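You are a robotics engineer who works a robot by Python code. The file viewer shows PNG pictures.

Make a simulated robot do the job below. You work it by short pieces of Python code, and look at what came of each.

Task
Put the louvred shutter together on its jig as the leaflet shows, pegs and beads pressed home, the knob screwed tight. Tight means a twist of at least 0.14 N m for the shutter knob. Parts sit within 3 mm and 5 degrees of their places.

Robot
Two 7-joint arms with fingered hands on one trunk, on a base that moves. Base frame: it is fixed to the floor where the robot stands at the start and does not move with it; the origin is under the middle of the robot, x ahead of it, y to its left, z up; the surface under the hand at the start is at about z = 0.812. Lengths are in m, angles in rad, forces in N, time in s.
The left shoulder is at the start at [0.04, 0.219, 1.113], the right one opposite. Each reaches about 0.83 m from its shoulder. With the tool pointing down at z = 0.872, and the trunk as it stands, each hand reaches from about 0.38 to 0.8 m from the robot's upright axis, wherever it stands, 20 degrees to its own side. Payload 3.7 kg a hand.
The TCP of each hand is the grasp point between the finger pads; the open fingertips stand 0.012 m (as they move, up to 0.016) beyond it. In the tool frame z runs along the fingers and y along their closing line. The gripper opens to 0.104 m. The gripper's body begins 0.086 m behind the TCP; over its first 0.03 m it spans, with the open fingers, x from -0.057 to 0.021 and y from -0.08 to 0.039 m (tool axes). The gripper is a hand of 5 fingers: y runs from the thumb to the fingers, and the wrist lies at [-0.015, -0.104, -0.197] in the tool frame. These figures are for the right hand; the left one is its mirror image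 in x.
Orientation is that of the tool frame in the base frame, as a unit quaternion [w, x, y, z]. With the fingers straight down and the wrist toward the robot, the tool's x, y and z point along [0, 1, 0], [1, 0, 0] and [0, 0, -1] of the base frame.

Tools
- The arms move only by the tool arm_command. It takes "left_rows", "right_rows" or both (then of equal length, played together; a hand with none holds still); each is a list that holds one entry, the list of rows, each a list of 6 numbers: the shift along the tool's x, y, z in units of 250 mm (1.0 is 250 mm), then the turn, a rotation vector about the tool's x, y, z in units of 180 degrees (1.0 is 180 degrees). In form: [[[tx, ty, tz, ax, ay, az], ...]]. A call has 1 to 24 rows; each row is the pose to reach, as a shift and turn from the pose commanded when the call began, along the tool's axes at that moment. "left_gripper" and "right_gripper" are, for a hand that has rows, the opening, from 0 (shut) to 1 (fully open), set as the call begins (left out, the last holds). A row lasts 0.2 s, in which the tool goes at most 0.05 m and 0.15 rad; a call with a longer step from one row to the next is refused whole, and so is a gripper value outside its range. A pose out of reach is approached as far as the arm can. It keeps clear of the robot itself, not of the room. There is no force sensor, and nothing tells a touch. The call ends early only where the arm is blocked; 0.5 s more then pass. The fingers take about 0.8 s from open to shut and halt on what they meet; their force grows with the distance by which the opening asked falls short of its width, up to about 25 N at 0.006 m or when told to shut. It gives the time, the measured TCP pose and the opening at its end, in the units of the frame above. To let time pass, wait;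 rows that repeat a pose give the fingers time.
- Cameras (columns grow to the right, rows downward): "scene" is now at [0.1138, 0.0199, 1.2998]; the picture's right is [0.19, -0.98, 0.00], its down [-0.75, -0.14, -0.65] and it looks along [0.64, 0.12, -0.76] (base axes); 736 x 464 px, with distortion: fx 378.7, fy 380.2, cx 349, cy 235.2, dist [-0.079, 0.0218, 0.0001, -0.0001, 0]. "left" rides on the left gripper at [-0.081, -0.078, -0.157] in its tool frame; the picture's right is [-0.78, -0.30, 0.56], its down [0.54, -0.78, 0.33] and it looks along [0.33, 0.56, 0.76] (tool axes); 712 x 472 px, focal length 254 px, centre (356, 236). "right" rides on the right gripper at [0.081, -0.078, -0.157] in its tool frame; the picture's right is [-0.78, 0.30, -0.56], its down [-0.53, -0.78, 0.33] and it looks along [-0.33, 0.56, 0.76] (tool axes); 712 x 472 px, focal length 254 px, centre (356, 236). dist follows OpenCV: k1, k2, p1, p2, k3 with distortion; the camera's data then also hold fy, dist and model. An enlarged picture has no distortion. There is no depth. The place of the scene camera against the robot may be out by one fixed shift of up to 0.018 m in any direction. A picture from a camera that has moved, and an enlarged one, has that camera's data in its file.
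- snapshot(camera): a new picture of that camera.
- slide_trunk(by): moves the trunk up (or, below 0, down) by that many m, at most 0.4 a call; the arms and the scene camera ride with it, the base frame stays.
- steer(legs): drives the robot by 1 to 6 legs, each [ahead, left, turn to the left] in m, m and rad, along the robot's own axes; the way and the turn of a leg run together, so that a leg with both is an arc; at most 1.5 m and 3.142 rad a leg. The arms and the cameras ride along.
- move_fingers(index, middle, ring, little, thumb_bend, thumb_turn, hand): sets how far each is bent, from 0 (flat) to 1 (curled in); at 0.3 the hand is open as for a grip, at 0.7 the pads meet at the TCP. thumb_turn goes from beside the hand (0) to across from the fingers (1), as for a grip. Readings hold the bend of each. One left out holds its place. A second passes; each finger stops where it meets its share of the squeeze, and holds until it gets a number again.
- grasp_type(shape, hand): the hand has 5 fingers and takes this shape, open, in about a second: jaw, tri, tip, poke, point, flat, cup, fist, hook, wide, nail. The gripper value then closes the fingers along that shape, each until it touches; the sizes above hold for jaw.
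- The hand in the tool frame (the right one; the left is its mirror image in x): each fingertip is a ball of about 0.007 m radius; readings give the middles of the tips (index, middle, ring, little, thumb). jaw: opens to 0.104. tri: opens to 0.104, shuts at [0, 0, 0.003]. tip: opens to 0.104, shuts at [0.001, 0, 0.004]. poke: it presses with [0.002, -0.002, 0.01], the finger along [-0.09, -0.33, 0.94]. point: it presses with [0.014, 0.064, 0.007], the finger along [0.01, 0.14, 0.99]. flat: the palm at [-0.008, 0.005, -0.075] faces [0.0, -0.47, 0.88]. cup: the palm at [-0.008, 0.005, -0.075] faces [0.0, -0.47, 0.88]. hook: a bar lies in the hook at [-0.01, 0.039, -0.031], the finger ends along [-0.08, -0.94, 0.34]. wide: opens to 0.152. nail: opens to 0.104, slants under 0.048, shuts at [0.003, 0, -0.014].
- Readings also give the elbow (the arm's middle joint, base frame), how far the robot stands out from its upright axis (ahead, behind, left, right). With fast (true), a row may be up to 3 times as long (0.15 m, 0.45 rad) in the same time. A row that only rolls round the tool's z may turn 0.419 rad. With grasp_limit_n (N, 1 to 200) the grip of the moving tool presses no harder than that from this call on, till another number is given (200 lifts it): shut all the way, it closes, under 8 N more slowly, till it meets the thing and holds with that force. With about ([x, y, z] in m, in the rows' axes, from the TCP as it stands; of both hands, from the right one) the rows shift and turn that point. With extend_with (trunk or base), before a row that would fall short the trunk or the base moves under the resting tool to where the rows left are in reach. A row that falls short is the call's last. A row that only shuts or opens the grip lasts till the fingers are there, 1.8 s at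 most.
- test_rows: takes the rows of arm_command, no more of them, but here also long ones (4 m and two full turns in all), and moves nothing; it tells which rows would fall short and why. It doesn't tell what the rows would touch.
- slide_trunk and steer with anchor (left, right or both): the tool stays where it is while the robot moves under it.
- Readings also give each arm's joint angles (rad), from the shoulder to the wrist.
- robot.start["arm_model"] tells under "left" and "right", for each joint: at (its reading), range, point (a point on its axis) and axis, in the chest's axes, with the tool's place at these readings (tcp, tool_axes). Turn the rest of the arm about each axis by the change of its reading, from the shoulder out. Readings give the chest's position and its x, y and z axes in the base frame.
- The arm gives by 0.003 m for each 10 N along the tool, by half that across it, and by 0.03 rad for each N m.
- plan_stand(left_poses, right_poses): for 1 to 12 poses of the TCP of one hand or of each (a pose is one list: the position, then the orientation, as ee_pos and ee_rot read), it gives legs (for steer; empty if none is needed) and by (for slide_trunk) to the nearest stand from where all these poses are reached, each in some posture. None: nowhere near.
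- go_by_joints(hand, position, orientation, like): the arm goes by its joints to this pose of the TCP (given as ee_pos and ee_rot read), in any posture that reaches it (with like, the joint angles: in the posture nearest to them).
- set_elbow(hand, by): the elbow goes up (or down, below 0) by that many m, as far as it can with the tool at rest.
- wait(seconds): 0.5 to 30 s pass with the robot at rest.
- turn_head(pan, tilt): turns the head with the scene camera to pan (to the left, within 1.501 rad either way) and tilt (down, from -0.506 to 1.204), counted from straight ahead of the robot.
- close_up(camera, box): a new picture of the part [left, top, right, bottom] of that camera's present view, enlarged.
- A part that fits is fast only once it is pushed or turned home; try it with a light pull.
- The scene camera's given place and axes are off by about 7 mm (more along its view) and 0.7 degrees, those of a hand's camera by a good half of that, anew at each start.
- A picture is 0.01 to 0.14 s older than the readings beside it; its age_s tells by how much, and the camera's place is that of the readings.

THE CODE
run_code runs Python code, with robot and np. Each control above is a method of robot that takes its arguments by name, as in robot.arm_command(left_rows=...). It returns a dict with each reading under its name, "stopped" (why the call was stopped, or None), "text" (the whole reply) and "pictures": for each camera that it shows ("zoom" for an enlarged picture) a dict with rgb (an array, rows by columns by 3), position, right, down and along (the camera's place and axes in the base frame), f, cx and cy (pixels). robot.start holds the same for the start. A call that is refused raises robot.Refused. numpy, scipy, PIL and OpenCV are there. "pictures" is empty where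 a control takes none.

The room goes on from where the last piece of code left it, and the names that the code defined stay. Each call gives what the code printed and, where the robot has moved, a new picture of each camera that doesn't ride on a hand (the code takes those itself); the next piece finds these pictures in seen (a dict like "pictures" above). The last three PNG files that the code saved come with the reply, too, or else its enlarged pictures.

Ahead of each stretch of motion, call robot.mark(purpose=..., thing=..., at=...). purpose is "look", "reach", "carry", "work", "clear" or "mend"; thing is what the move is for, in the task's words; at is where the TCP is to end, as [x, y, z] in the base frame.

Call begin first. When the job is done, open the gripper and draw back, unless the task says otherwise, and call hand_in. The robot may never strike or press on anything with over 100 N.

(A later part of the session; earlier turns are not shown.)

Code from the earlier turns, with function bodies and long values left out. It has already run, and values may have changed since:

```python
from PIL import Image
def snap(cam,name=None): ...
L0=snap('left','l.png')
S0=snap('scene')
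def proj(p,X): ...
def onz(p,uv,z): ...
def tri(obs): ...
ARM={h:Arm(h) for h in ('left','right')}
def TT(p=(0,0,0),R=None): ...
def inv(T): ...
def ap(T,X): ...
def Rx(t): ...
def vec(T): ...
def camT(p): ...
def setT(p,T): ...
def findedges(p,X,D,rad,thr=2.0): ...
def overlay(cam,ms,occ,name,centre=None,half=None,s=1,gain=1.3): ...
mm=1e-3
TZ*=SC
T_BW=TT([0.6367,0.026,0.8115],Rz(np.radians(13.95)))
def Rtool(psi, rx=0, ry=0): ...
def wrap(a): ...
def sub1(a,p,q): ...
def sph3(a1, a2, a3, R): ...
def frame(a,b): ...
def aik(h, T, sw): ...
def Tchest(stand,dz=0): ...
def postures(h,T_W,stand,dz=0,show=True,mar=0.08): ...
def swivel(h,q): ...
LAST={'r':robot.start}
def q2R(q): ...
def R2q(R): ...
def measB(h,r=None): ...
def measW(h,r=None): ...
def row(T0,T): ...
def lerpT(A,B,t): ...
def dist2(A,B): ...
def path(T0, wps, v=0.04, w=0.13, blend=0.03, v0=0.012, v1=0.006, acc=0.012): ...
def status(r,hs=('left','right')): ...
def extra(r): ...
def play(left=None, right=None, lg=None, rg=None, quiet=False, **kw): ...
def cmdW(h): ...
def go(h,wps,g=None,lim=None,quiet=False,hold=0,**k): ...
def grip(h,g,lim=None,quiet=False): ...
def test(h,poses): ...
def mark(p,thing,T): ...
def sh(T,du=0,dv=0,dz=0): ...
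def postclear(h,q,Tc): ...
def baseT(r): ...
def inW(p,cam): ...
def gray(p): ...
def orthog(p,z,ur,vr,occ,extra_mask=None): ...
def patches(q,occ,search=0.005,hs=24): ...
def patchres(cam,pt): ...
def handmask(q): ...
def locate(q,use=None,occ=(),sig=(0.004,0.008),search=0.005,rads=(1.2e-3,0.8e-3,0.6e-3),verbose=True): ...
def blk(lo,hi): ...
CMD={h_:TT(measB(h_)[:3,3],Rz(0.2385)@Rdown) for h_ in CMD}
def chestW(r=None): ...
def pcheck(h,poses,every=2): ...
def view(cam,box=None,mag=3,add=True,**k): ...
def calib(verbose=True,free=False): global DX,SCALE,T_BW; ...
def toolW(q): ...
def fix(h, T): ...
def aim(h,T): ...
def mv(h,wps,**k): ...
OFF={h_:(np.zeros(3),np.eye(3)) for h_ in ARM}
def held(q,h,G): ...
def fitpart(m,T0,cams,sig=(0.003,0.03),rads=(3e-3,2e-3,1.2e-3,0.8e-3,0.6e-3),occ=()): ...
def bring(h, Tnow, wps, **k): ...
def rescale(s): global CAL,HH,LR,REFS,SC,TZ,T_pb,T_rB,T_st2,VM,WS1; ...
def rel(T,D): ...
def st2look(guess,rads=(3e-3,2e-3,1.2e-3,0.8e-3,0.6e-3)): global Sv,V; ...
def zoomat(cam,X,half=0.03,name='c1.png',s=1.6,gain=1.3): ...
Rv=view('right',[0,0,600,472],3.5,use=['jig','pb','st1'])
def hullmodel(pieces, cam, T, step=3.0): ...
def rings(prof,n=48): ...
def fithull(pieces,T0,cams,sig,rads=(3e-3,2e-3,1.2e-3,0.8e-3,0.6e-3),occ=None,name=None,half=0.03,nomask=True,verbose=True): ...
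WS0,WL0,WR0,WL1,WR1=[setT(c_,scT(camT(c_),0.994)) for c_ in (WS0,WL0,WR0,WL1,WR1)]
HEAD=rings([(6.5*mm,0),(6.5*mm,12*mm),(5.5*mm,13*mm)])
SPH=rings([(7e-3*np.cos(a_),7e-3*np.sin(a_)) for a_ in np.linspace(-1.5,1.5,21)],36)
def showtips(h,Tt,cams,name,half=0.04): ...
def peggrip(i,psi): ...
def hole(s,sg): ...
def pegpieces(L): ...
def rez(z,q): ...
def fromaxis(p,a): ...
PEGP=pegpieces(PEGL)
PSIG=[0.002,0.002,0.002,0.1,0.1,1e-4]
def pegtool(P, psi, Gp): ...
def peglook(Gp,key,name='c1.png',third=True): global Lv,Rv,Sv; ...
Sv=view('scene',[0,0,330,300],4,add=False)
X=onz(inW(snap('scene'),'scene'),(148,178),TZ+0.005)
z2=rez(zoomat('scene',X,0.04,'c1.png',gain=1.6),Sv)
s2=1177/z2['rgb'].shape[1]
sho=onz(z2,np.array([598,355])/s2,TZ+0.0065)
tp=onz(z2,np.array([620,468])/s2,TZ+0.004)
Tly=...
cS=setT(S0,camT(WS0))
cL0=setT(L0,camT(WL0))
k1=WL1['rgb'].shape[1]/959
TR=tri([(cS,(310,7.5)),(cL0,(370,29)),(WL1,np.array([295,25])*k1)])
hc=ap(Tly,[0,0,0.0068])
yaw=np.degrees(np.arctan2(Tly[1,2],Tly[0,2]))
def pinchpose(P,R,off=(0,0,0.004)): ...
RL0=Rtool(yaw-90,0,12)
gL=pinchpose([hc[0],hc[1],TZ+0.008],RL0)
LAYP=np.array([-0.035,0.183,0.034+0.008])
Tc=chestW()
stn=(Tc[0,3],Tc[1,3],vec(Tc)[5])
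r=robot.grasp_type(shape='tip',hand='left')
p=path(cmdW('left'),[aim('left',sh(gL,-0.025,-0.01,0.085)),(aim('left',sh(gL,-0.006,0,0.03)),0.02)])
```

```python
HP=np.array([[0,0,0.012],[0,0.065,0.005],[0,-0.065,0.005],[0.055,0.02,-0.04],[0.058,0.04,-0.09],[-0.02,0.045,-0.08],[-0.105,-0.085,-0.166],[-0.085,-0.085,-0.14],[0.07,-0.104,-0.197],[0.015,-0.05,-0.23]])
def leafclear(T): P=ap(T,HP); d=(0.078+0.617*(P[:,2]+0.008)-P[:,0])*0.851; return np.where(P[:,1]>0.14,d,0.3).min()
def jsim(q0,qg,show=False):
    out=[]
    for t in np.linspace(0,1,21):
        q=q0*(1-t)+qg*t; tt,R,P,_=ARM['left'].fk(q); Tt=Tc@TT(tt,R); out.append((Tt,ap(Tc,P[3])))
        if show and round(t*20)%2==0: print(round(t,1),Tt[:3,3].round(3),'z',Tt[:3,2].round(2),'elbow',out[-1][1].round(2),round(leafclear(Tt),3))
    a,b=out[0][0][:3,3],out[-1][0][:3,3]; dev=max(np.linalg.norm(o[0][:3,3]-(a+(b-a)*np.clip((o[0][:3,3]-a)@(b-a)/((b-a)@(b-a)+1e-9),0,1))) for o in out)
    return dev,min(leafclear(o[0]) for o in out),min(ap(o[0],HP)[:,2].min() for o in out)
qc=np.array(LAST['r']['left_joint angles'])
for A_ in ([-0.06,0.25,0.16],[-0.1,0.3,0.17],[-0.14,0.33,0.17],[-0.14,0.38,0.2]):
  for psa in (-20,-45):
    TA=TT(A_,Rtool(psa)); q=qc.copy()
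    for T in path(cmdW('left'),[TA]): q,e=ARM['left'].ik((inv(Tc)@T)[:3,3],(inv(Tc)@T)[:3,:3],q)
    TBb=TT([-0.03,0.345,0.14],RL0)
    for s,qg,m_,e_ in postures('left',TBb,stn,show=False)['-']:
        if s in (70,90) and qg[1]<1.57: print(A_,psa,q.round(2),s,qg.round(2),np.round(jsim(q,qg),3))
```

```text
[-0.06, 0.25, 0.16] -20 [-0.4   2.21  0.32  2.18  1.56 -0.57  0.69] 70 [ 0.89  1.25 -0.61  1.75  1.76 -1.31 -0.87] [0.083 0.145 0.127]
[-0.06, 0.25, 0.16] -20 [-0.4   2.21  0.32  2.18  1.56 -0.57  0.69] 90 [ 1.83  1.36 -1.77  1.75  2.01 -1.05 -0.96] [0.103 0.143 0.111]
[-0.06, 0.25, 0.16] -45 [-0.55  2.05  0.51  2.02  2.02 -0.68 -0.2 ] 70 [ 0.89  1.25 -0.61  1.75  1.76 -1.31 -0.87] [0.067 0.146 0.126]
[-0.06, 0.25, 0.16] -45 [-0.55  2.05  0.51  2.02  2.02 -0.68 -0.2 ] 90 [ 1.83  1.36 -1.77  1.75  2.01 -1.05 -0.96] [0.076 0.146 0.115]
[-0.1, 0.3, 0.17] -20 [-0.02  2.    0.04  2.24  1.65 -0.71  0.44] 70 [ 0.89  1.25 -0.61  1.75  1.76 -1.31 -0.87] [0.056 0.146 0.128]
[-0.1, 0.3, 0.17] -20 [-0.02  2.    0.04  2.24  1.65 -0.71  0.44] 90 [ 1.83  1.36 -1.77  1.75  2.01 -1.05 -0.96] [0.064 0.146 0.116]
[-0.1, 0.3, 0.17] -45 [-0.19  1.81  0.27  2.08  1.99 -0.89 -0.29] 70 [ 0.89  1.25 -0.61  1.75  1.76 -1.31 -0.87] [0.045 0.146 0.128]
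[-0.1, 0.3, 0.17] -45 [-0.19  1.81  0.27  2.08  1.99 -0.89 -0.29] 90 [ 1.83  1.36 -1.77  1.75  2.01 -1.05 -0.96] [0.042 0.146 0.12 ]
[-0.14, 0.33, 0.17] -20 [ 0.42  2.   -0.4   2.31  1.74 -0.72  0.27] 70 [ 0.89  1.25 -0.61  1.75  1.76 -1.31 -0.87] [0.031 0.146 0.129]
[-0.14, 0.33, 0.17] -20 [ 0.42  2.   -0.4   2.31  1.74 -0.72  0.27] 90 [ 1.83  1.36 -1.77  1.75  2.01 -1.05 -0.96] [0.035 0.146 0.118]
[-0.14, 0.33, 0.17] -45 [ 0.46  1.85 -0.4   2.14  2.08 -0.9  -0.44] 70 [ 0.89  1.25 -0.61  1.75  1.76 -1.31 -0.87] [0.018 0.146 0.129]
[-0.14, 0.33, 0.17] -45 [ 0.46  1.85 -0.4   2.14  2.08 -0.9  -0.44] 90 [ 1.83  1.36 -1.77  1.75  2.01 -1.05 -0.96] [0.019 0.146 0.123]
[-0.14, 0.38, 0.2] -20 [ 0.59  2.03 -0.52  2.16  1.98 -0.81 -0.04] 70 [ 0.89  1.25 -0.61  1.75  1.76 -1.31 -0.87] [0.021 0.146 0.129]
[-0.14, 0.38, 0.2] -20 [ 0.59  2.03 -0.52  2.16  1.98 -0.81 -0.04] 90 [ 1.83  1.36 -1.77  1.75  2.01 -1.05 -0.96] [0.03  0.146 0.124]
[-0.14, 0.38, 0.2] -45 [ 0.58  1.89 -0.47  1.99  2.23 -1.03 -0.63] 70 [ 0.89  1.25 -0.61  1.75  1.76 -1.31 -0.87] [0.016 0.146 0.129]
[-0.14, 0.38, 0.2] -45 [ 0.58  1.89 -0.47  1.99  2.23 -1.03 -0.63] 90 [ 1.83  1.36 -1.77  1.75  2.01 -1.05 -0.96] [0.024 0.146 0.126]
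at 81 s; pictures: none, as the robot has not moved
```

```python
def byjoints(h,T,q):
    TB=T_BW@T; r=robot.go_by_joints(hand=h,position=[float(a) for a in TB[:3,3]],orientation=R2q(TB[:3,:3]),like=[float(a) for a in q]); LAST['r']=r; CMD[h]=TB; print(extra(r)); status(r,[h]); OFF[h]=(np.zeros(3),np.eye(3)); return r
r=mv('left',[TT([-0.05,0.24,0.145],Rtool(-35))],g=0.27,lim=6)
TBb=TT([-0.005,0.345,0.125],RL0); qg=[q for s,q,m_,e_ in postures('left',TBb,stn,show=False)['-'] if s==80 and q[1]<1.57][0]
js=jsim(np.array(r['left_joint angles']),qg,True); print(js); assert js[1]>0.08 and js[2]>0.08
r=byjoints('left',TBb,qg)
r=mv('left',[(sh(gL,-0.006,-0.002,0.03),0.025)]); print(r['left_fingertips'])
Lv=view('left',[200,0,712,472],2.5); calib(); print(rel(toolW(Lv),gL))
Z1=rez(zoomat('left',hc,0.05,'c1.png',gain=1.6),Lv); zoomat('right',[0.07,0.36,0.05],0.1,'c2.png')
Tly=fithull(PEGP,Tly,[Z1,z2],[0.002,0.002,0.002,0.05,0.05,1e-4],rads=(1e-3,0.6e-3,0.4e-3),occ=[]); print(Tly[:3,3],Tly[:3,2])
```

```text
["left joints allow a turn about the tool's z of: [2.269, -2.269]"]
t 85.3 stopped None out [0.622, 0.374, 0.562, 0.501] chest z 1.1119
  left W [-52.  241.7 145.2] err [-2.8  0.2  1.1] [-0.2   0.13 -0.12] grip 0.0278 q [-0.56  2.13  0.48  2.07  1.81 -0.58  0.18] elb [-0.35  0.49  0.44]
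0.0 [-0.051  0.238  0.149] z [-0. -0. -1.] elbow [-0.35  0.48  0.44] 0.144
0.1 [-0.044  0.3    0.164] z [ 0.04  0.05 -1.  ] elbow [-0.38  0.5   0.43] 0.145
0.2 [-0.047  0.352  0.171] z [ 0.07  0.08 -0.99] elbow [-0.41  0.51  0.42] 0.15
0.3 [-0.053  0.39   0.17 ] z [ 0.09  0.09 -0.99] elbow [-0.43  0.52  0.4 ] 0.154
0.4 [-0.058  0.415  0.162] z [ 0.09  0.08 -0.99] elbow [-0.45  0.53  0.37] 0.155
0.5 [-0.06   0.425  0.149] z [ 0.1   0.07 -0.99] elbow [-0.45  0.53  0.34] 0.152
0.6 [-0.057  0.423  0.136] z [ 0.11  0.05 -0.99] elbow [-0.44  0.53  0.32] 0.144
0.7 [-0.048  0.411  0.125] z [ 0.11  0.03 -0.99] elbow [-0.43  0.53  0.29] 0.135
0.8 [-0.035  0.391  0.119] z [ 0.13  0.03 -0.99] elbow [-0.4   0.53  0.28] 0.126
0.9 [-0.021  0.368  0.119] z [ 0.16  0.05 -0.99] elbow [-0.38  0.52  0.27] 0.12
1.0 [-0.005  0.345  0.125] z [ 0.19  0.08 -0.98] elbow [-0.35  0.51  0.28] 0.117
(np.float64(0.09991392620734582), np.float64(0.11664689568930688), np.float64(0.10590482802028979))
[]
t 89.8 stopped None out [0.622, 0.374, 0.582, 0.501] chest z 1.1101
  left W [ -5.  344.9 125.1] err [-0.  -0.1  0.1] [0.21 0.05 0.05] grip 0.028 q [ 1.23  1.25 -1.06  1.66  1.84 -1.19 -0.92] elb [-0.35  0.52  0.27]
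["left joints allow a turn about the tool's z of: [2.094, -3.665]"]
t 91.4 stopped None out [0.622, 0.374, 0.561, 0.501] chest z 1.1101
  left W [ 42.3 346.3  30.2] err [2.3 0.5 0.2] [0.08 0.04 0.15] grip 0.028 q [ 1.08  1.09 -1.09  1.43  1.79 -1.05 -1.09] elb [-0.31  0.49  0.23]
[[-0.0003, 0.0208, 0.0048], [0.0091, -0.0041, -0.0466], [0.0252, -0.0075, -0.0543], [0.0372, -0.0078, -0.0627], [-0.0008, -0.0221, 0.0032]]
  left patches 48 (0.29) edges 430/469 (0.29 px) shiftW [-0.11  1.21 -0.97] [-0.06 -0.04  0.09] vs patch only [-0.1  0.1  0.2  0.4  0.3 -0.3] sd [0.09 0.09 0.16 0.31 0.42 0.35]
T_BW mm [630.94  22.61 812.75] deg [ 0.01  0.01 13.7 ]
scene mm [-0.38  7.45  3.52] deg [0.84 0.13 0.02] sd [0.5 0.8 1.2]
left mm [ 2.91  0.06 -0.18] deg [ 0.02  0.26 -0.03] sd [0.8 0.5 1.1]
right mm [-0.15  4.77  1.43] deg [-0.19 -0.04  0.39] sd [0.8 0.5 1. ]
   scene 1 [-0.  -0.  -0.1] [-0.  0.  0.]
   left 1 [ 0.6 -0.3 -0.6] [-0.07  0.02  0.02]
   left 1 [ 0.   0.4 -0.5] [-0.05  0.13 -0.06]
   left 1 [ 0.  -0.6  1. ] [ 0.03 -0.01 -0.07]
off mm [-5.16 -2.63 29.71] deg [0.09 0.05 0.07]
 fit 161/235(0.69) 100/100(0.18) sd [0.09 0.03 0.07 1.84 4.81 0.1 ]
[ 0.0402  0.3452 -0.0051] [0.9228 0.371  0.1038]
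at 91 s; pictures: scene, c1.png, c2.png
```

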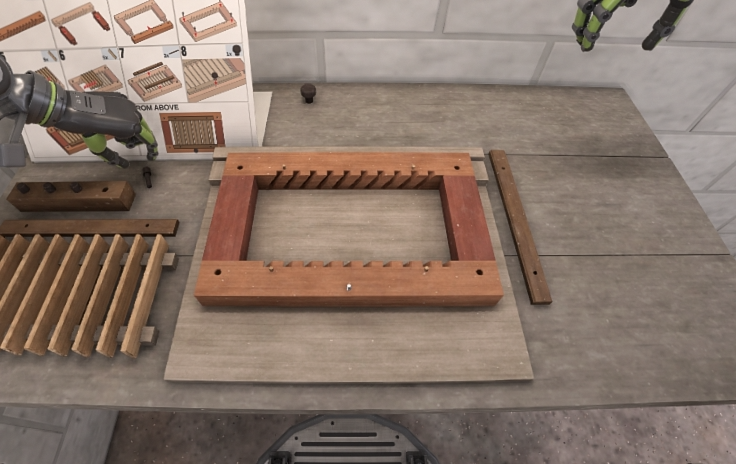

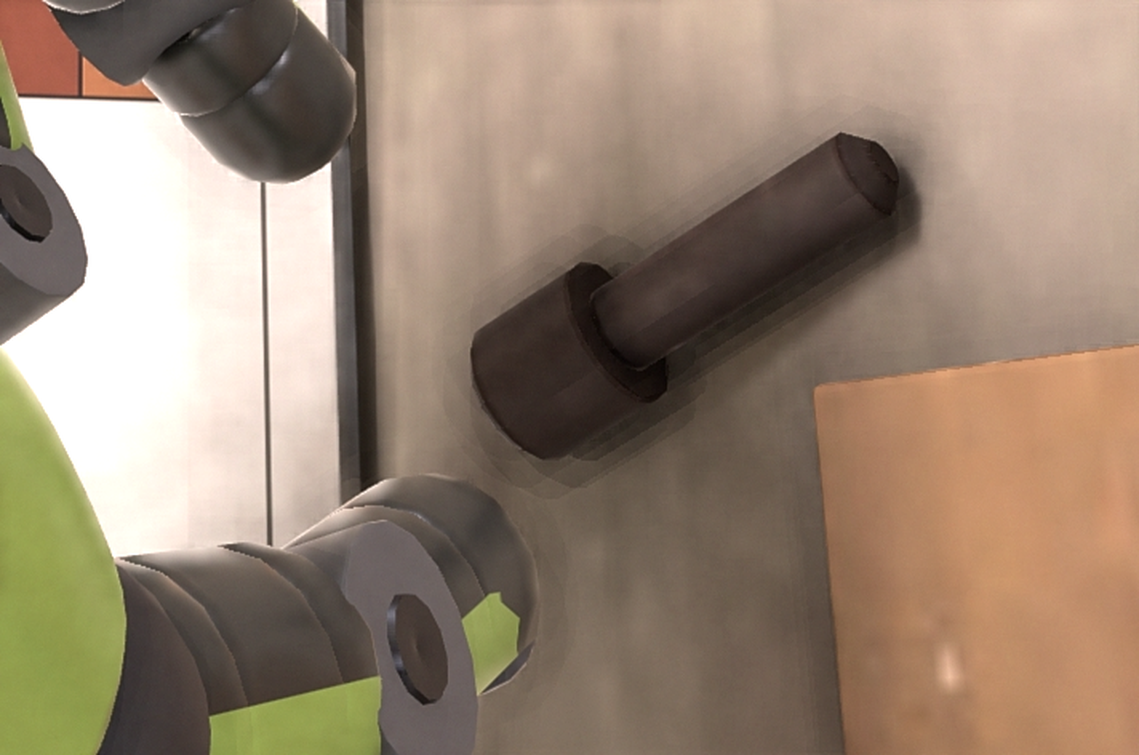

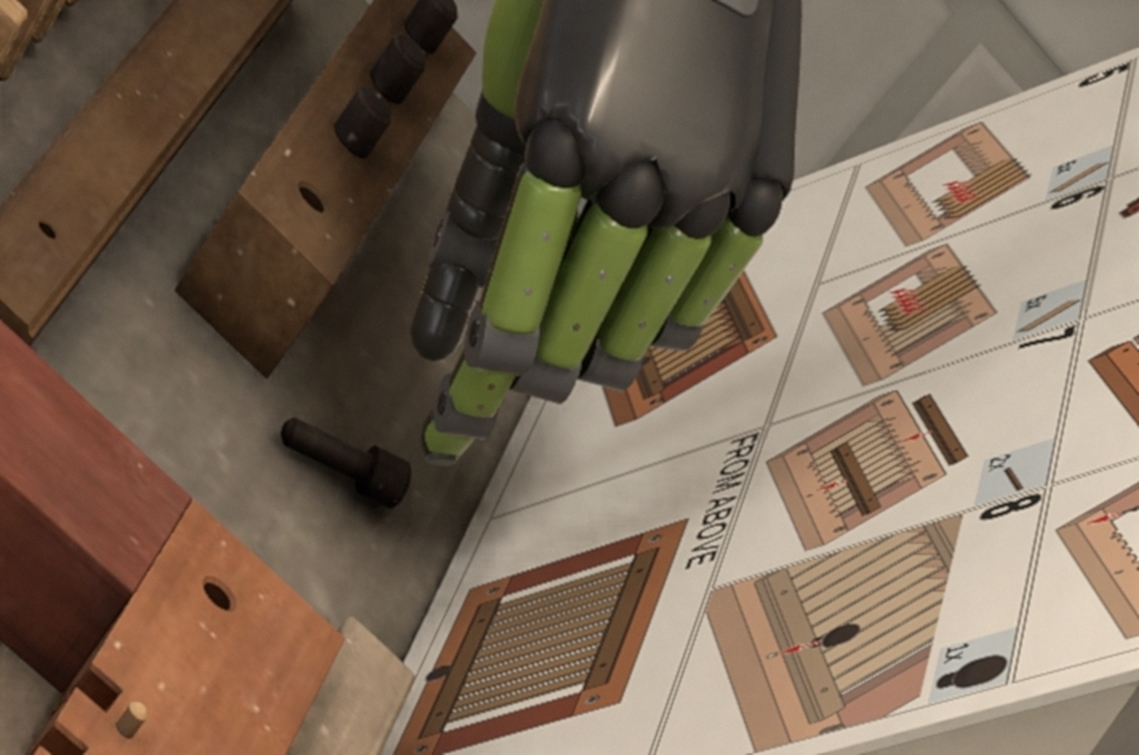

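```python
hc=ap(Tly,[0,0,0.0062]); fix('left',toolW(Lv))
gL=pinchpose([hc[0],hc[1],TZ+0.009],RL0,(-0.0005,-0.0006,0.004))
r=mv('left',[(gL,0.012)])
Lv=view('left',[200,0,712,472],2.5,add=False); print(rel(toolW(Lv),gL))
r=grip('left',0.0,lim=6); print(r['left_fingertips'])
zoomat('left',hc,0.04,'c1.png',gain=1.8); zoomat('right',hc,0.04,'c2.png',gain=1.8);
```

```text
offset [-0.6  0.7  0.8] [-0.09 -0.05 -0.09]
["left joints allow a turn about the tool's z of: [2.094, -3.665]"]
t 92.5 stopped None out [0.622, 0.374, 0.558, 0.501] chest z 1.1102
  left W [ 44.4 346.9   1.8] err [-0.8 -0.6 -0.1] [0.29 0.1  0.12] grip 0.028 q [ 1.06  1.07 -1.13  1.38  1.81 -0.99 -1.15] elb [-0.31  0.49  0.22]
  left patches 35 (0.36) edges 287/328 (0.28 px) shiftW [-1.11 -0.18 -0.87] [-0.02  0.07 -0.07] vs patch only [ 0.   0.1  0.3  0.6  0.2 -0.4] sd [0.09 0.1  0.18 0.4  0.53 0.48]
off mm [-1.17 -0.07  0.54] deg [ 0.04 -0.    0.08]
["left joints allow a turn about the tool's z of: [2.094, -3.665]"]
t 94.0 stopped None out [0.622, 0.374, 0.558, 0.501] chest z 1.1101
  left W [ 44.1 347.2   2.3] err [-1.1 -0.3  0.4] [0.29 0.1  0.12] grip 0.0078 q [ 1.06  1.07 -1.13  1.38  1.81 -0.99 -1.15] elb [-0.31  0.49  0.22]
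[[-0.0012, 0.0079, 0.0043], [0.0087, -0.0042, -0.0512], [0.0248, -0.0072, -0.0587], [0.0361, -0.0087, -0.0653], [-0.0003, -0.0131, 0.0017]]
at 94 s; pictures: scene, c1.png, c2.png
```

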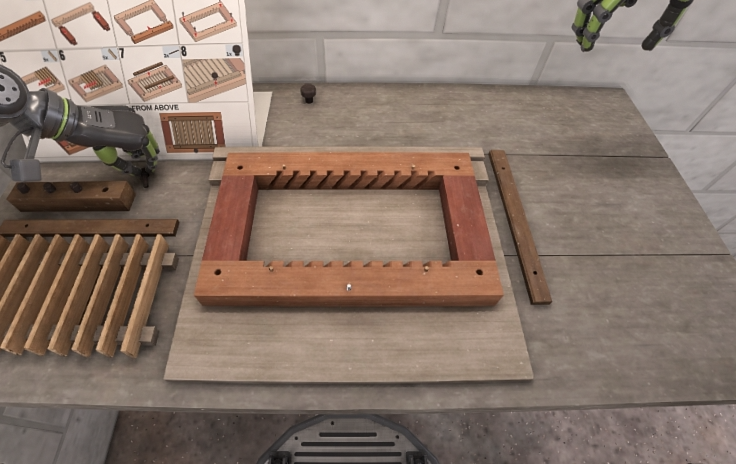

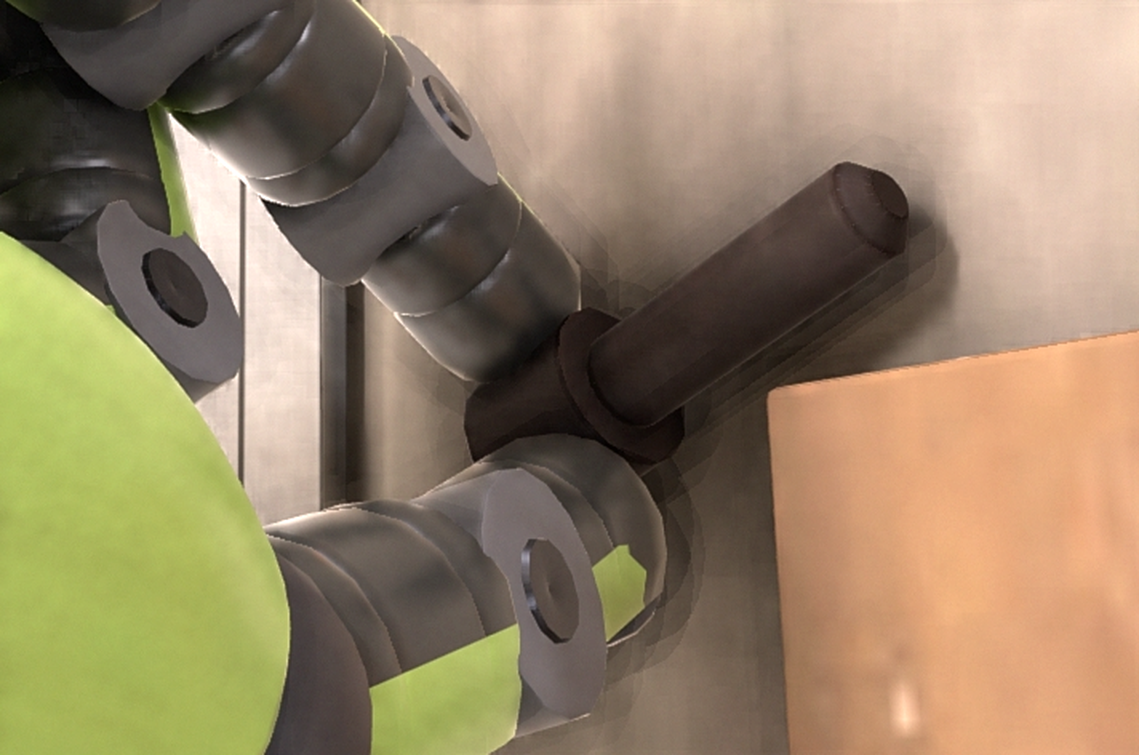

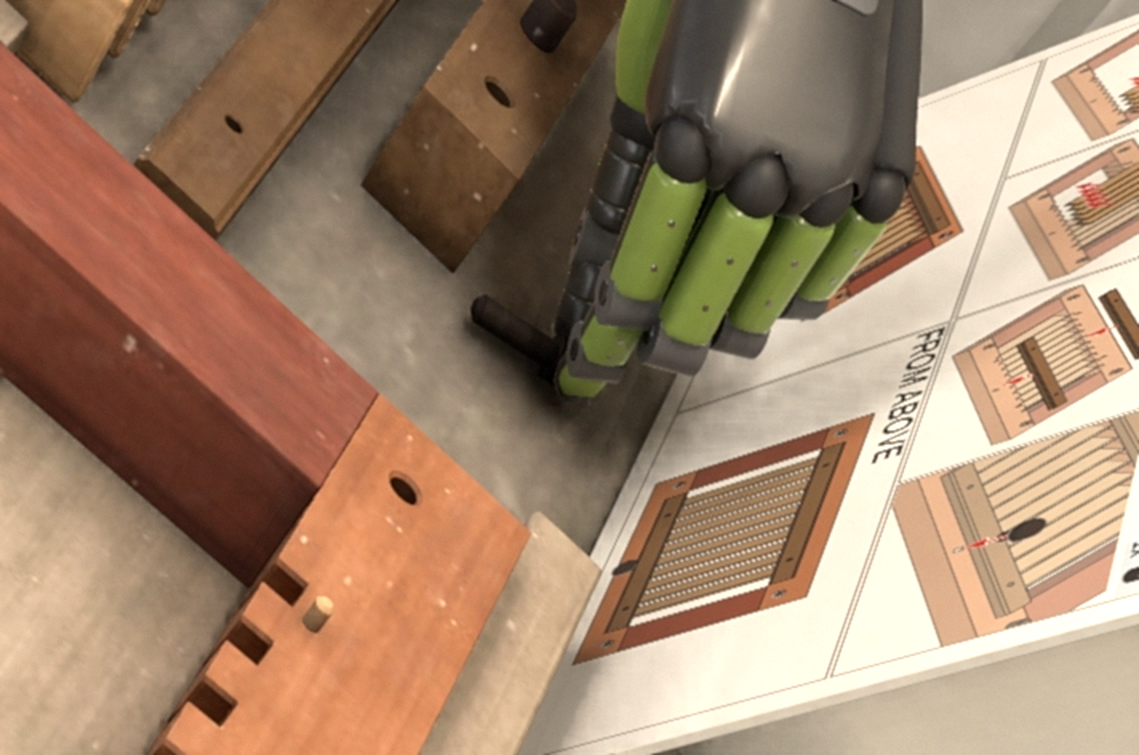

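```python
M=toolW(Lv); fix('left',M)
Z1=rez(zoomat('left',hc,0.04,None),Lv); Z3=rez(zoomat('right',hc,0.04,None),Rv)
T=fithull(PEGP,Tly,[Z1,Z3],[0.002,0.002,0.002,0.1,0.1,1e-4],rads=(4e-3,3e-3,2e-3,1e-3,0.6e-3,0.4e-3),occ=[],name='c1.png'); Gp=inv(M)@T; print(T[:3,3],T[:3,2],Gp[:3,3],Gp[:3,2])
lay=pinchpose(LAYP+[0,0,0.001],Rtool(0,0,12))
r=mv('left',[(sh(M,-0.003,0,0.03),0.01),(sh(M,-0.02,-0.01,0.075),0.025),sh(lay,0,0.02,0.035),(sh(lay,0,0,0.012),0.015)],v=0.035); print(r['left_fingertips'])
def peglook2(Gp,name='c2.png',rads=(3e-3,2e-3,1.5e-3,1e-3,0.6e-3,0.4e-3),cams=('scene','right')):
    global Lv,Sv,Rv,ZS
    Lv=view('left',[240,40,712,472],2,add=False,verbose=False); Tg=toolW(Lv)@Gp; c_=ap(Tg,[0,0,-0.008]); ZS=[rez(zoomat('left',c_,0.04,None),Lv)]
    if 'scene' in cams: Sv=view('scene',[150,130,560,360],2.5,add=False,verbose=False); ZS.append(rez(zoomat('scene',c_,0.04,None),Sv))
    if 'right' in cams: Rv=view('right',[100,0,420,280],3,add=False,verbose=False); ZS.append(rez(zoomat('right',c_,0.04,None),Rv))
    T=fithull(PEGP,Tg,ZS,PSIG,rads=rads,name=name,half=0.04); G=inv(toolW(Lv))@T
    print('shoulder',T[:3,3]*1000,'axis',T[:3,2],'in hand',G[:3,3]*1000,G[:3,2]); return T,G
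PEGP=[HEAD,rings([(3.95*mm,0),(3.95*mm,-0.0262),(2.2*mm,-0.028)])]; PEGL=0.028
T,Gp=peglook2(Gp)
```

```text
offset [0.6 0.7 0.2] [-0.14 -0.05 -0.18]
 fit 168/211(0.57) 25/42(1.02) sd [0.18 0.04 0.1  2.44 6.91 0.1 ]
[ 0.0405  0.3478 -0.0076] [0.921  0.3857 0.0552] [-0.0053 -0.0025  0.0084] [ 0.9881 -0.0086  0.1539]
["left joints allow a turn about the tool's z of: [4.014, -1.745]"]
t 98.4 stopped None out [0.622, 0.374, 0.501, 0.502] chest z 1.1108
  left W [-35.  183.   56.8] err [-0.6  0.1 -2.3] [-0.08  0.03 -0.06] grip 0.0002 q [ 1.18  0.79 -1.28  2.15  0.67 -1.69  1.13] elb [-0.24  0.43  0.21]
[[-0.0027, 0.0021, 0.0043], [0.0085, -0.0025, -0.0596], [0.0254, -0.0044, -0.0662], [0.0367, -0.0061, -0.0714], [0.0002, -0.007, 0.0026]]
 fit 37/62(0.82) 20/28(0.77) 11/12(0.48) sd [ 0.38  0.11  0.22 16.67 36.71  0.1 ]
shoulder [-36.09   179.6839  49.5139] axis [-0.001   0.999   0.0439] in hand [-4.8392 -2.7472  8.0864] [ 0.9863 -0.0045  0.1649]
at 98 s; pictures: scene, c1.png, c2.png
```

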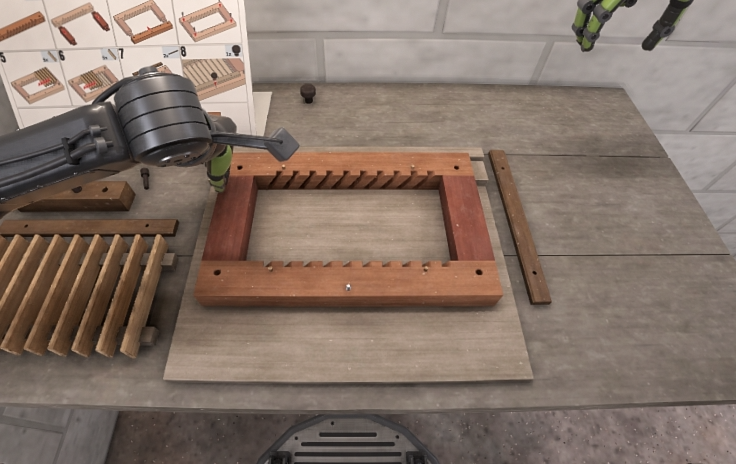

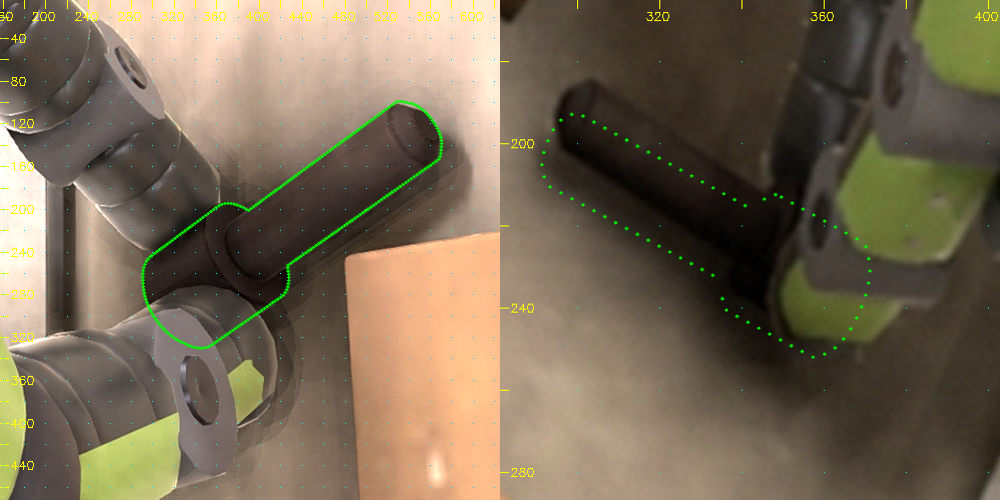

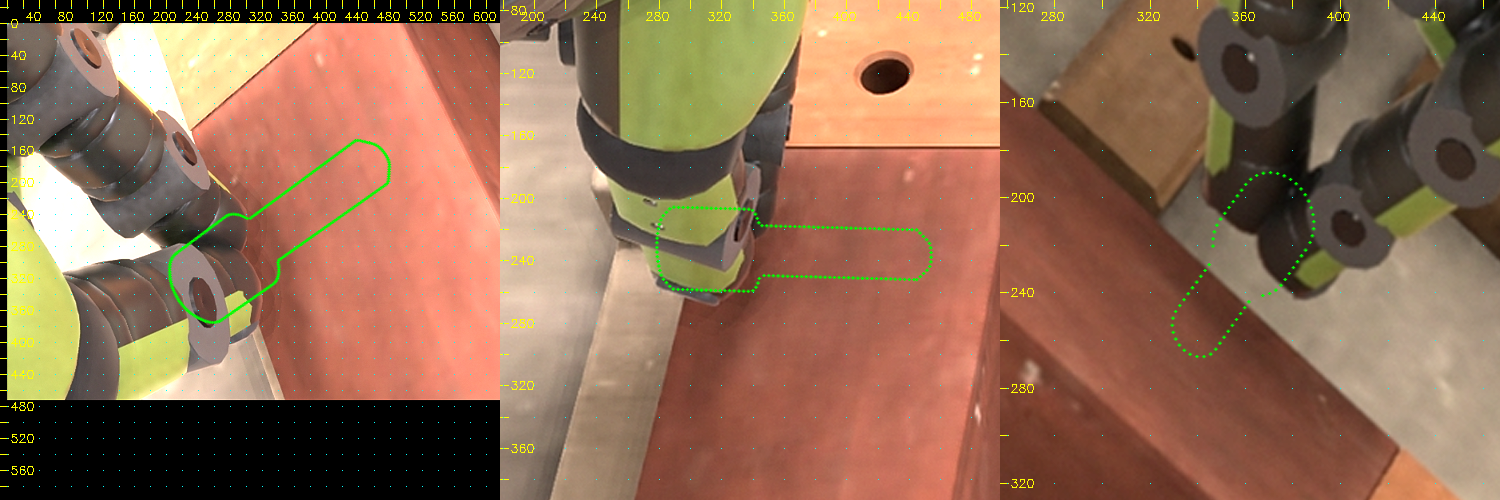

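```python
Tt=toolW(Lv); tipsW=ap(Tt,np.array(LAST['r']['left_fingertips'])[[0,4]]); print(tipsW)
ims=[]
for c in ZS:
    hp=int(0.02*c['f']/((Tt[:3,3]-c['position'])@c['along'])); overlay(c,[(hullmodel([SPH],c,TT(t)),TT(t)) for t in tipsW],[],'tmp.png',Tt[:3,3],(hp,hp),250/hp,gain=2.2); ims.append(np.array(Image.open('tmp.png').resize((500,500))))
import os; os.remove('tmp.png'); Image.fromarray(np.hstack(ims)).save('c1.png')
z2=rez(zoomat('scene',hc,0.04,'c2.png',gain=1.6),Sv); z3=rez(zoomat('right',hc,0.04,None),Rv)
```

```text
[[-0.0312  0.181   0.0537]
 [-0.0403  0.1835  0.0559]]
at 98 s; pictures: c1.png, c2.png
```

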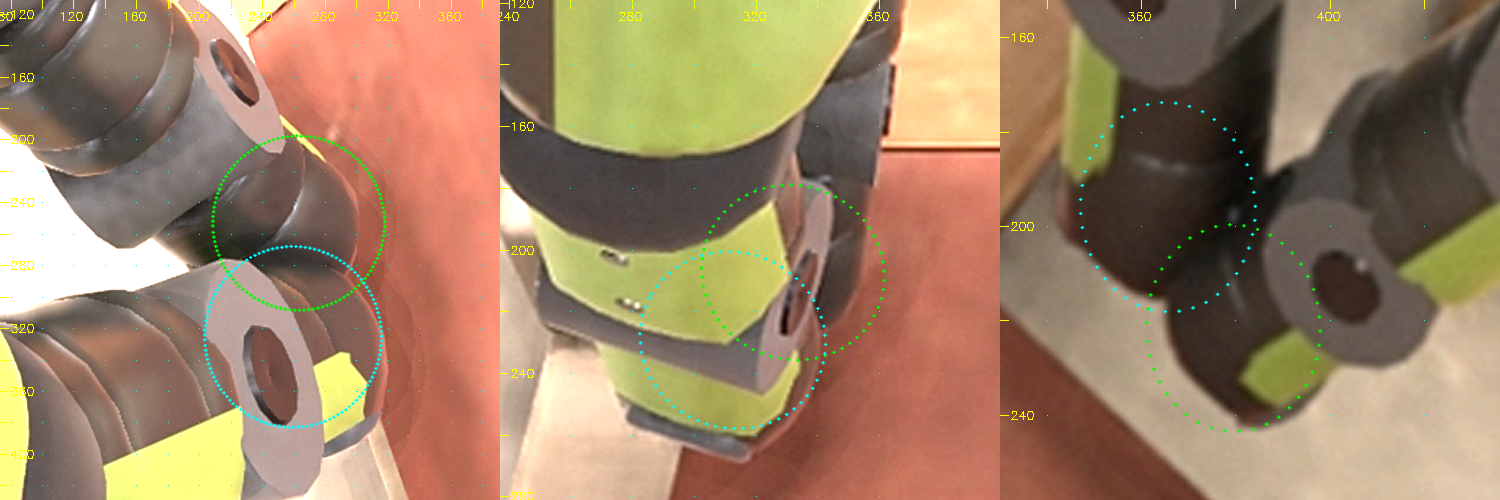

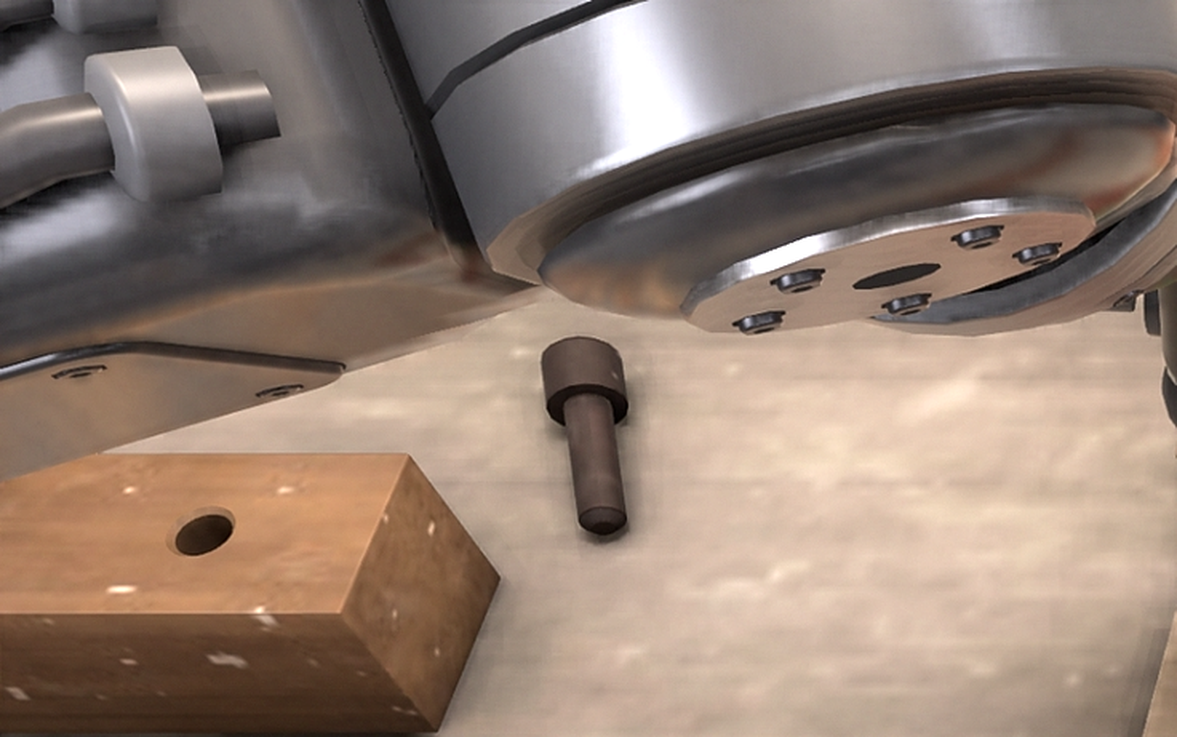

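```python
Tly=fithull(PEGP,sh(Tly,0,0.002,0),[z2,z3],[0.002,0.002,0.0003,0.05,0.05,1e-4],rads=(2e-3,1.5e-3,1e-3,0.6e-3,0.4e-3),occ=[],name='c3.png'); print(Tly[:3,3],Tly[:3,2])
hc=ap(Tly,[0,0,0.0062]); yaw=np.degrees(np.arctan2(Tly[1,2],Tly[0,2])); RL0=Rtool(yaw-90,0,12)@Rx(np.radians(-3))
gL=pinchpose([hc[0],hc[1],TZ+0.0074],RL0,(-0.0005,-0.0006,0.004))
mark('mend','peg',gL)
OFF['left']=(np.array([0.0006,0.0007,0.0002]),OFF['left'][1])
r=mv('left',[sh(lay,0,0.02,0.035),sh(gL,-0.02,-0.01,0.07),(sh(gL,-0.002,0,0.02),0.02),(sh(gL,0,0,0.003),0.01)],g=0.21,lim=2); print(r['left_fingertips'])
Lv=view('left',[200,0,712,472],2.5,add=False); print(rel(toolW(Lv),gL))
```

```text
fit 65/84(0.35) 50/55(0.27) sd [ 0.13  0.16  0.22 10.01  8.59  0.1 ]
[ 0.0396  0.3485 -0.005 ] [0.9327 0.3472 0.0976]
["left joints allow a turn about the tool's z of: [2.094, -0.524]"]
t 102.6 stopped None out [0.622, 0.374, 0.558, 0.501] chest z 1.1099
  left W [ 44.8 351.2   2.5] err [-1.   0.3 -0.3] [-0.17  0.2  -0.11] grip 0.0229 q [ 1.05  1.08 -1.12  1.32  1.93 -1.01 -1.29] elb [-0.31  0.49  0.22]
[[0.0003, 0.0178, 0.0048], [0.0075, -0.0025, -0.047], [0.025, -0.0076, -0.0568], [0.0355, -0.0089, -0.0624], [-0.0004, -0.018, 0.0026]]
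  left patches 51 (0.37) edges 357/404 (0.27 px) shiftW [-0.76  0.25 -0.12] [-0.    0.02  0.02] vs patch only [ 0.1  0.   0.2  0.1 -0.3  0.1] sd [0.08 0.07 0.15 0.24 0.39 0.35]
off mm [-0.68  1.14  2.48] deg [-0.36  0.07 -0.18]
at 103 s; pictures: scene, c3.png
```

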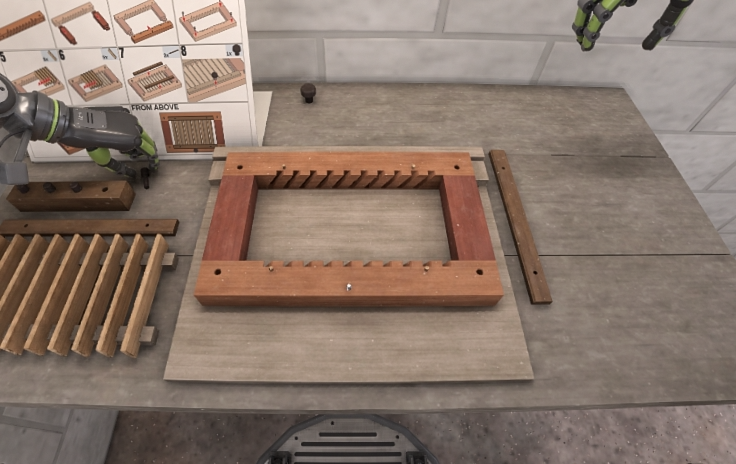

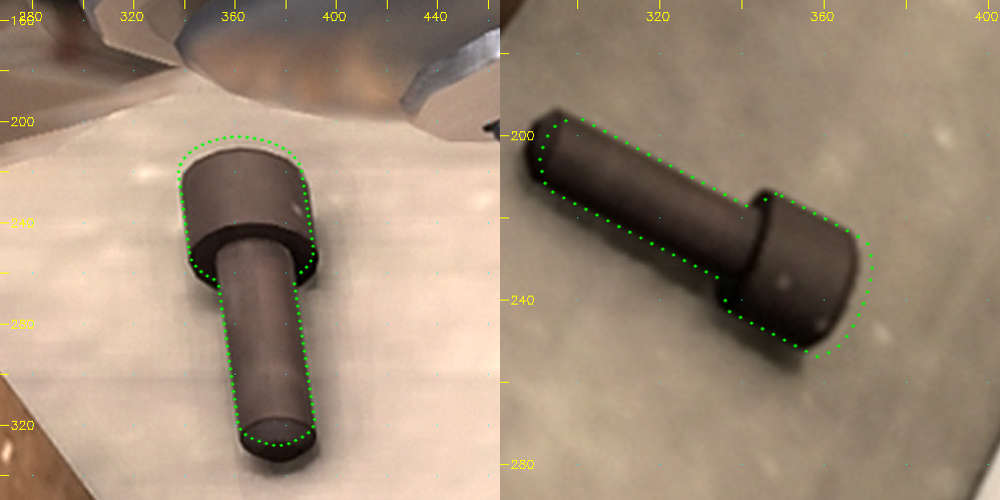

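```python
def hscore(pieces,T,cams):
    s=0
    for c in cams:
        m=hullmodel(pieces,c,T); X=ap(T,m.P); c=dict(c); c['bad']=np.zeros(c['rgb'].shape[:2],np.uint8); ok,q,n,w=findedges(c,X,m.D@T[:3,:3].T,3.0)
        d=np.linalg.norm(q-proj(c,X),axis=1); ax=np.abs(m.D[:,2])<0.7; s+=(ok*w*np.exp(-d*d/2)*np.where(ax,2,1)).sum()
    return s
def fitpeg(T0,cams,name=None,rads=(2e-3,1.2e-3,0.7e-3,0.4e-3),pieces=None,sig=None,occ=None):
    pieces=pieces or PEGP; sig=sig or PSIG
    T1=fithull(pieces,T0,cams,sig,rads=rads,verbose=False,occ=occ); c=[T1]+[fithull(pieces,T1@TT([0,0,z_]),cams,sig,rads=(1e-3,0.5e-3),verbose=False,occ=occ) for z_ in (-0.004,-0.002,0.002,0.004)]
    sc=[hscore(pieces,T,cams) for T in c]; return fithull(pieces,c[int(np.argmax(sc))],cams,sig,rads=(0.5e-3,0.4e-3),name=name,half=0.04,occ=occ)
Z1=rez(zoomat('left',hc,0.04,None),Lv)
Tly=fitpeg(Tly,[Z1,z2,z3],'c1.png',occ=[]); hc=ap(Tly,[0,0,0.0062]); print(hc)
fix('left',toolW(Lv)); gL=pinchpose([hc[0],hc[1],TZ+0.0074],RL0,(-0.0005,-0.0003,0.004))
r=mv('left',[(gL,0.005)],quiet=True)
r=grip('left',0.0,lim=2); print(r['left_fingertips'])
r=mv('left',[(sh(gL,0,0,0.012),0.006)]); print(r['left_fingertips'])
zoomat('left',hc+[0,0,0.012],0.04,'c2.png',gain=1.8); zoomat('right',hc+[0,0,0.012],0.04,'c3.png',gain=1.8);
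```

```text
fit 191/244(0.62) 98/99(0.31) 68/71(0.30) sd [0.06 0.03 0.07 1.78 3.99 0.1 ]
[ 0.0434  0.3497 -0.0043]
  offset [ 1.3 -0.4  0.7] [ 0.22 -0.13  0.  ]
["left joints allow a turn about the tool's z of: [2.094, -0.524]"]
t 104.3 stopped None out [0.622, 0.374, 0.558, 0.501] chest z 1.1099
  left W [ 43.5 347.8   0.8] err [-0.9 -1.2  0.5] [-0.07  0.3  -0.23] grip 0.0087 q [ 1.05  1.08 -1.13  1.34  1.91 -1.   -1.27] elb [-0.31  0.49  0.22]
[[-0.001, 0.0113, 0.0039], [0.0076, -0.0032, -0.0488], [0.0247, -0.0073, -0.0569], [0.0353, -0.0079, -0.0632], [0.0, -0.0146, 0.002]]
["left joints allow a turn about the tool's z of: [2.094, -0.698]"]
t 105.3 stopped None out [0.622, 0.374, 0.559, 0.501] chest z 1.1099
  left W [ 44.2 348.2  10.4] err [-0.1 -0.8 -1.9] [-0.19  0.18 -0.14] grip 0.0065 q [ 1.06  1.08 -1.12  1.35  1.91 -1.02 -1.25] elb [-0.31  0.49  0.23]
[[-0.0007, 0.0104, 0.0054], [0.0087, -0.0026, -0.0504], [0.0246, -0.0067, -0.0589], [0.0366, -0.0084, -0.0649], [0.0, -0.0146, 0.002]]
at 105 s; pictures: scene, c1.png, c2.png, c3.png
```

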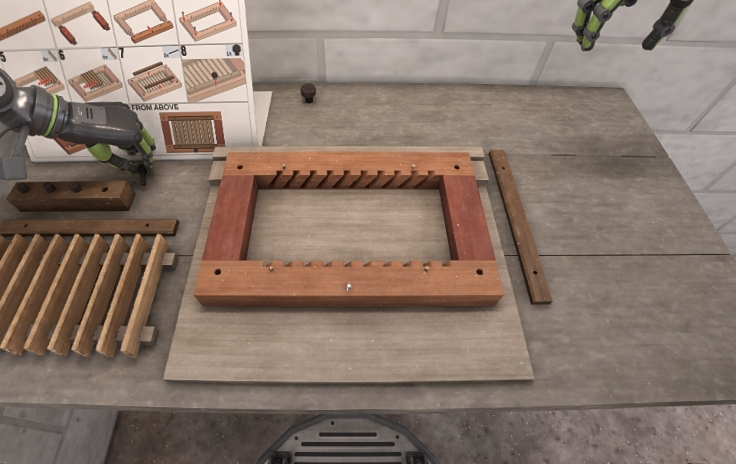

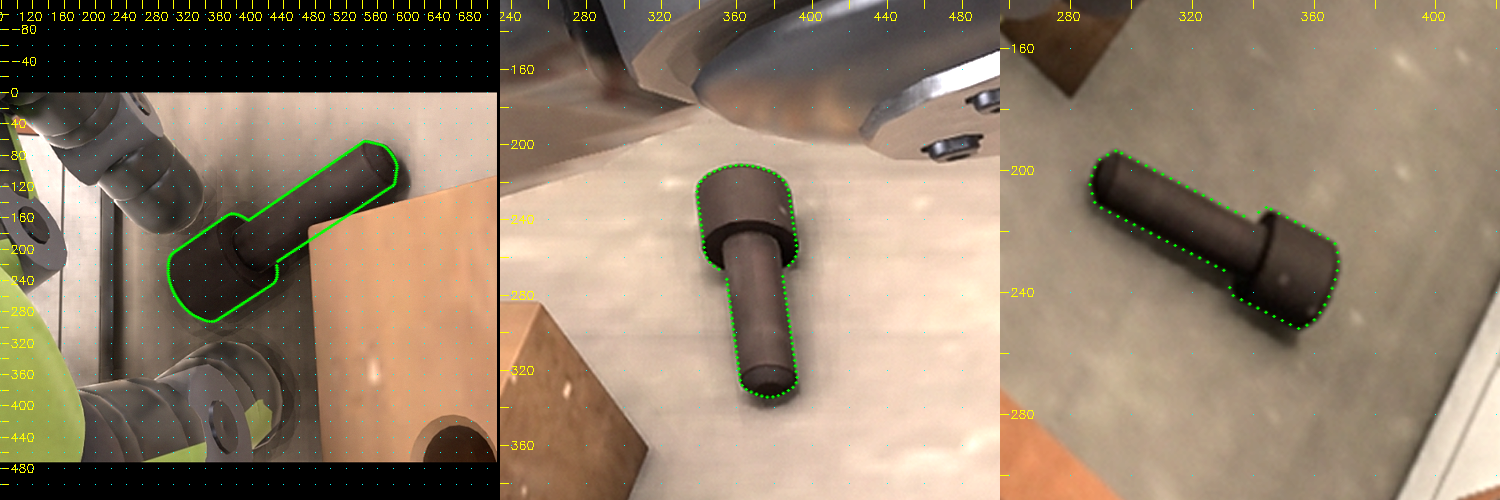

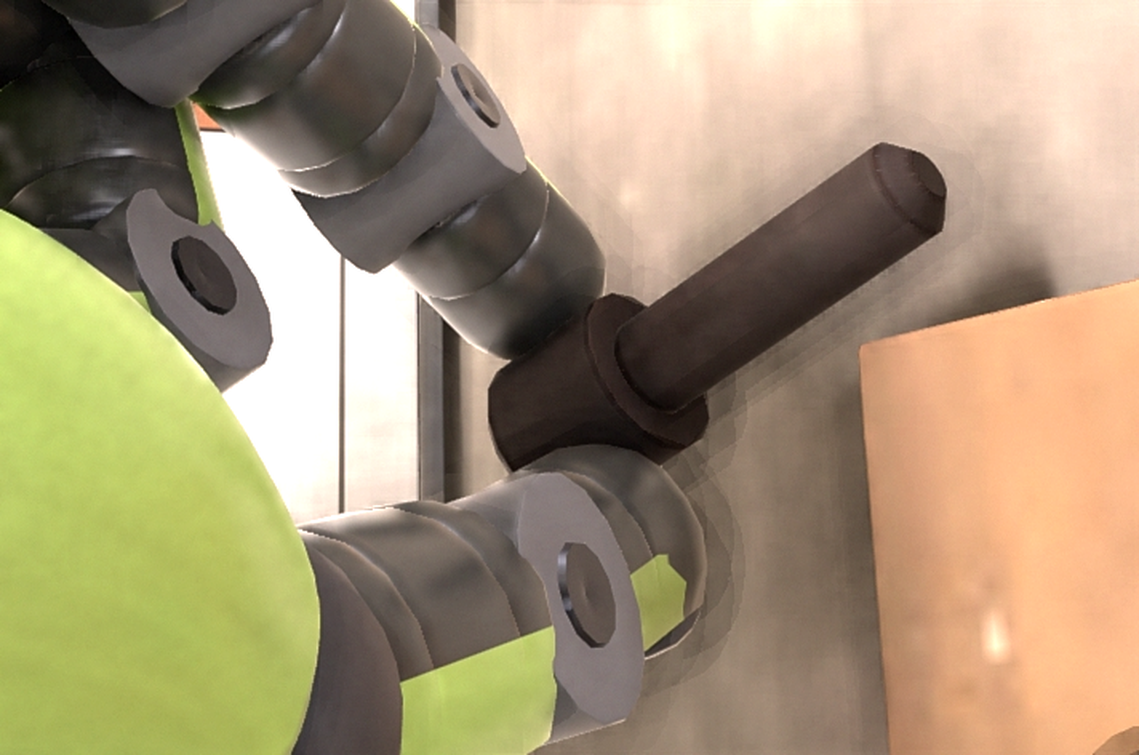

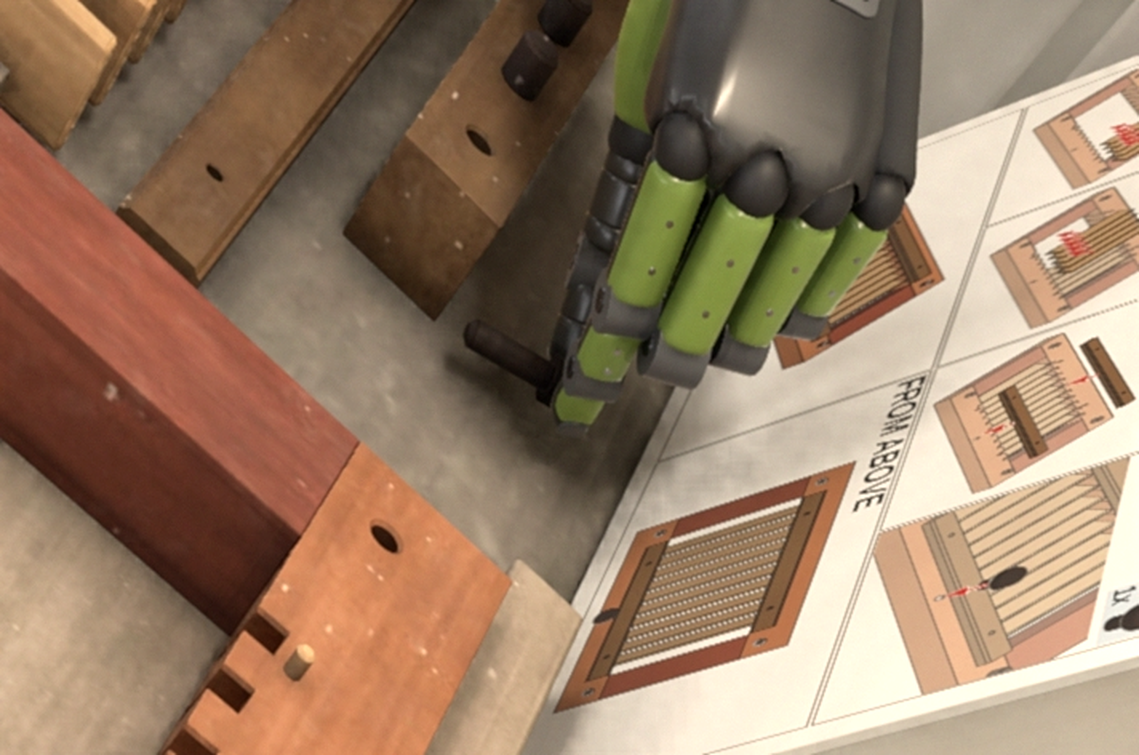

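```python
T,Gp=peglook2(inv(gL)@Tly,name='c1.png')
r=robot.wait(seconds=1.0); LAST['r']=r; print(r['clock'],r['left_grip_width'],r['left_fingertips'])
T,Gp2=peglook2(Gp,name='c2.png')
```

```text
fit 110/181(0.89) 47/67(0.68) 49/51(0.26) sd [0.09 0.05 0.06 2.45 4.54 0.1 ]
shoulder [ 37.2843 347.0544   4.4987] axis [0.9564 0.2765 0.0942] in hand [-7.2021 -1.4277  4.8634] [0.9911 0.0654 0.116 ]
106.3 0.0 [[-0.0004, 0.005, 0.0042], [0.0075, -0.0034, -0.0468], [0.0252, -0.0073, -0.0561], [0.0361, -0.0077, -0.0618], [0.0, -0.0082, 0.0024]]
 fit 78/137(1.00) 31/53(1.03) 24/28(0.25) sd [0.14 0.05 0.13 3.42 9.16 0.1 ]
shoulder [ 38.1497 348.8689   3.7745] axis [0.9633 0.2472 0.105 ] in hand [-6.0629 -2.8052  5.8104] [0.9897 0.0953 0.107 ]
at 106 s; pictures: scene, c1.png, c2.png
```

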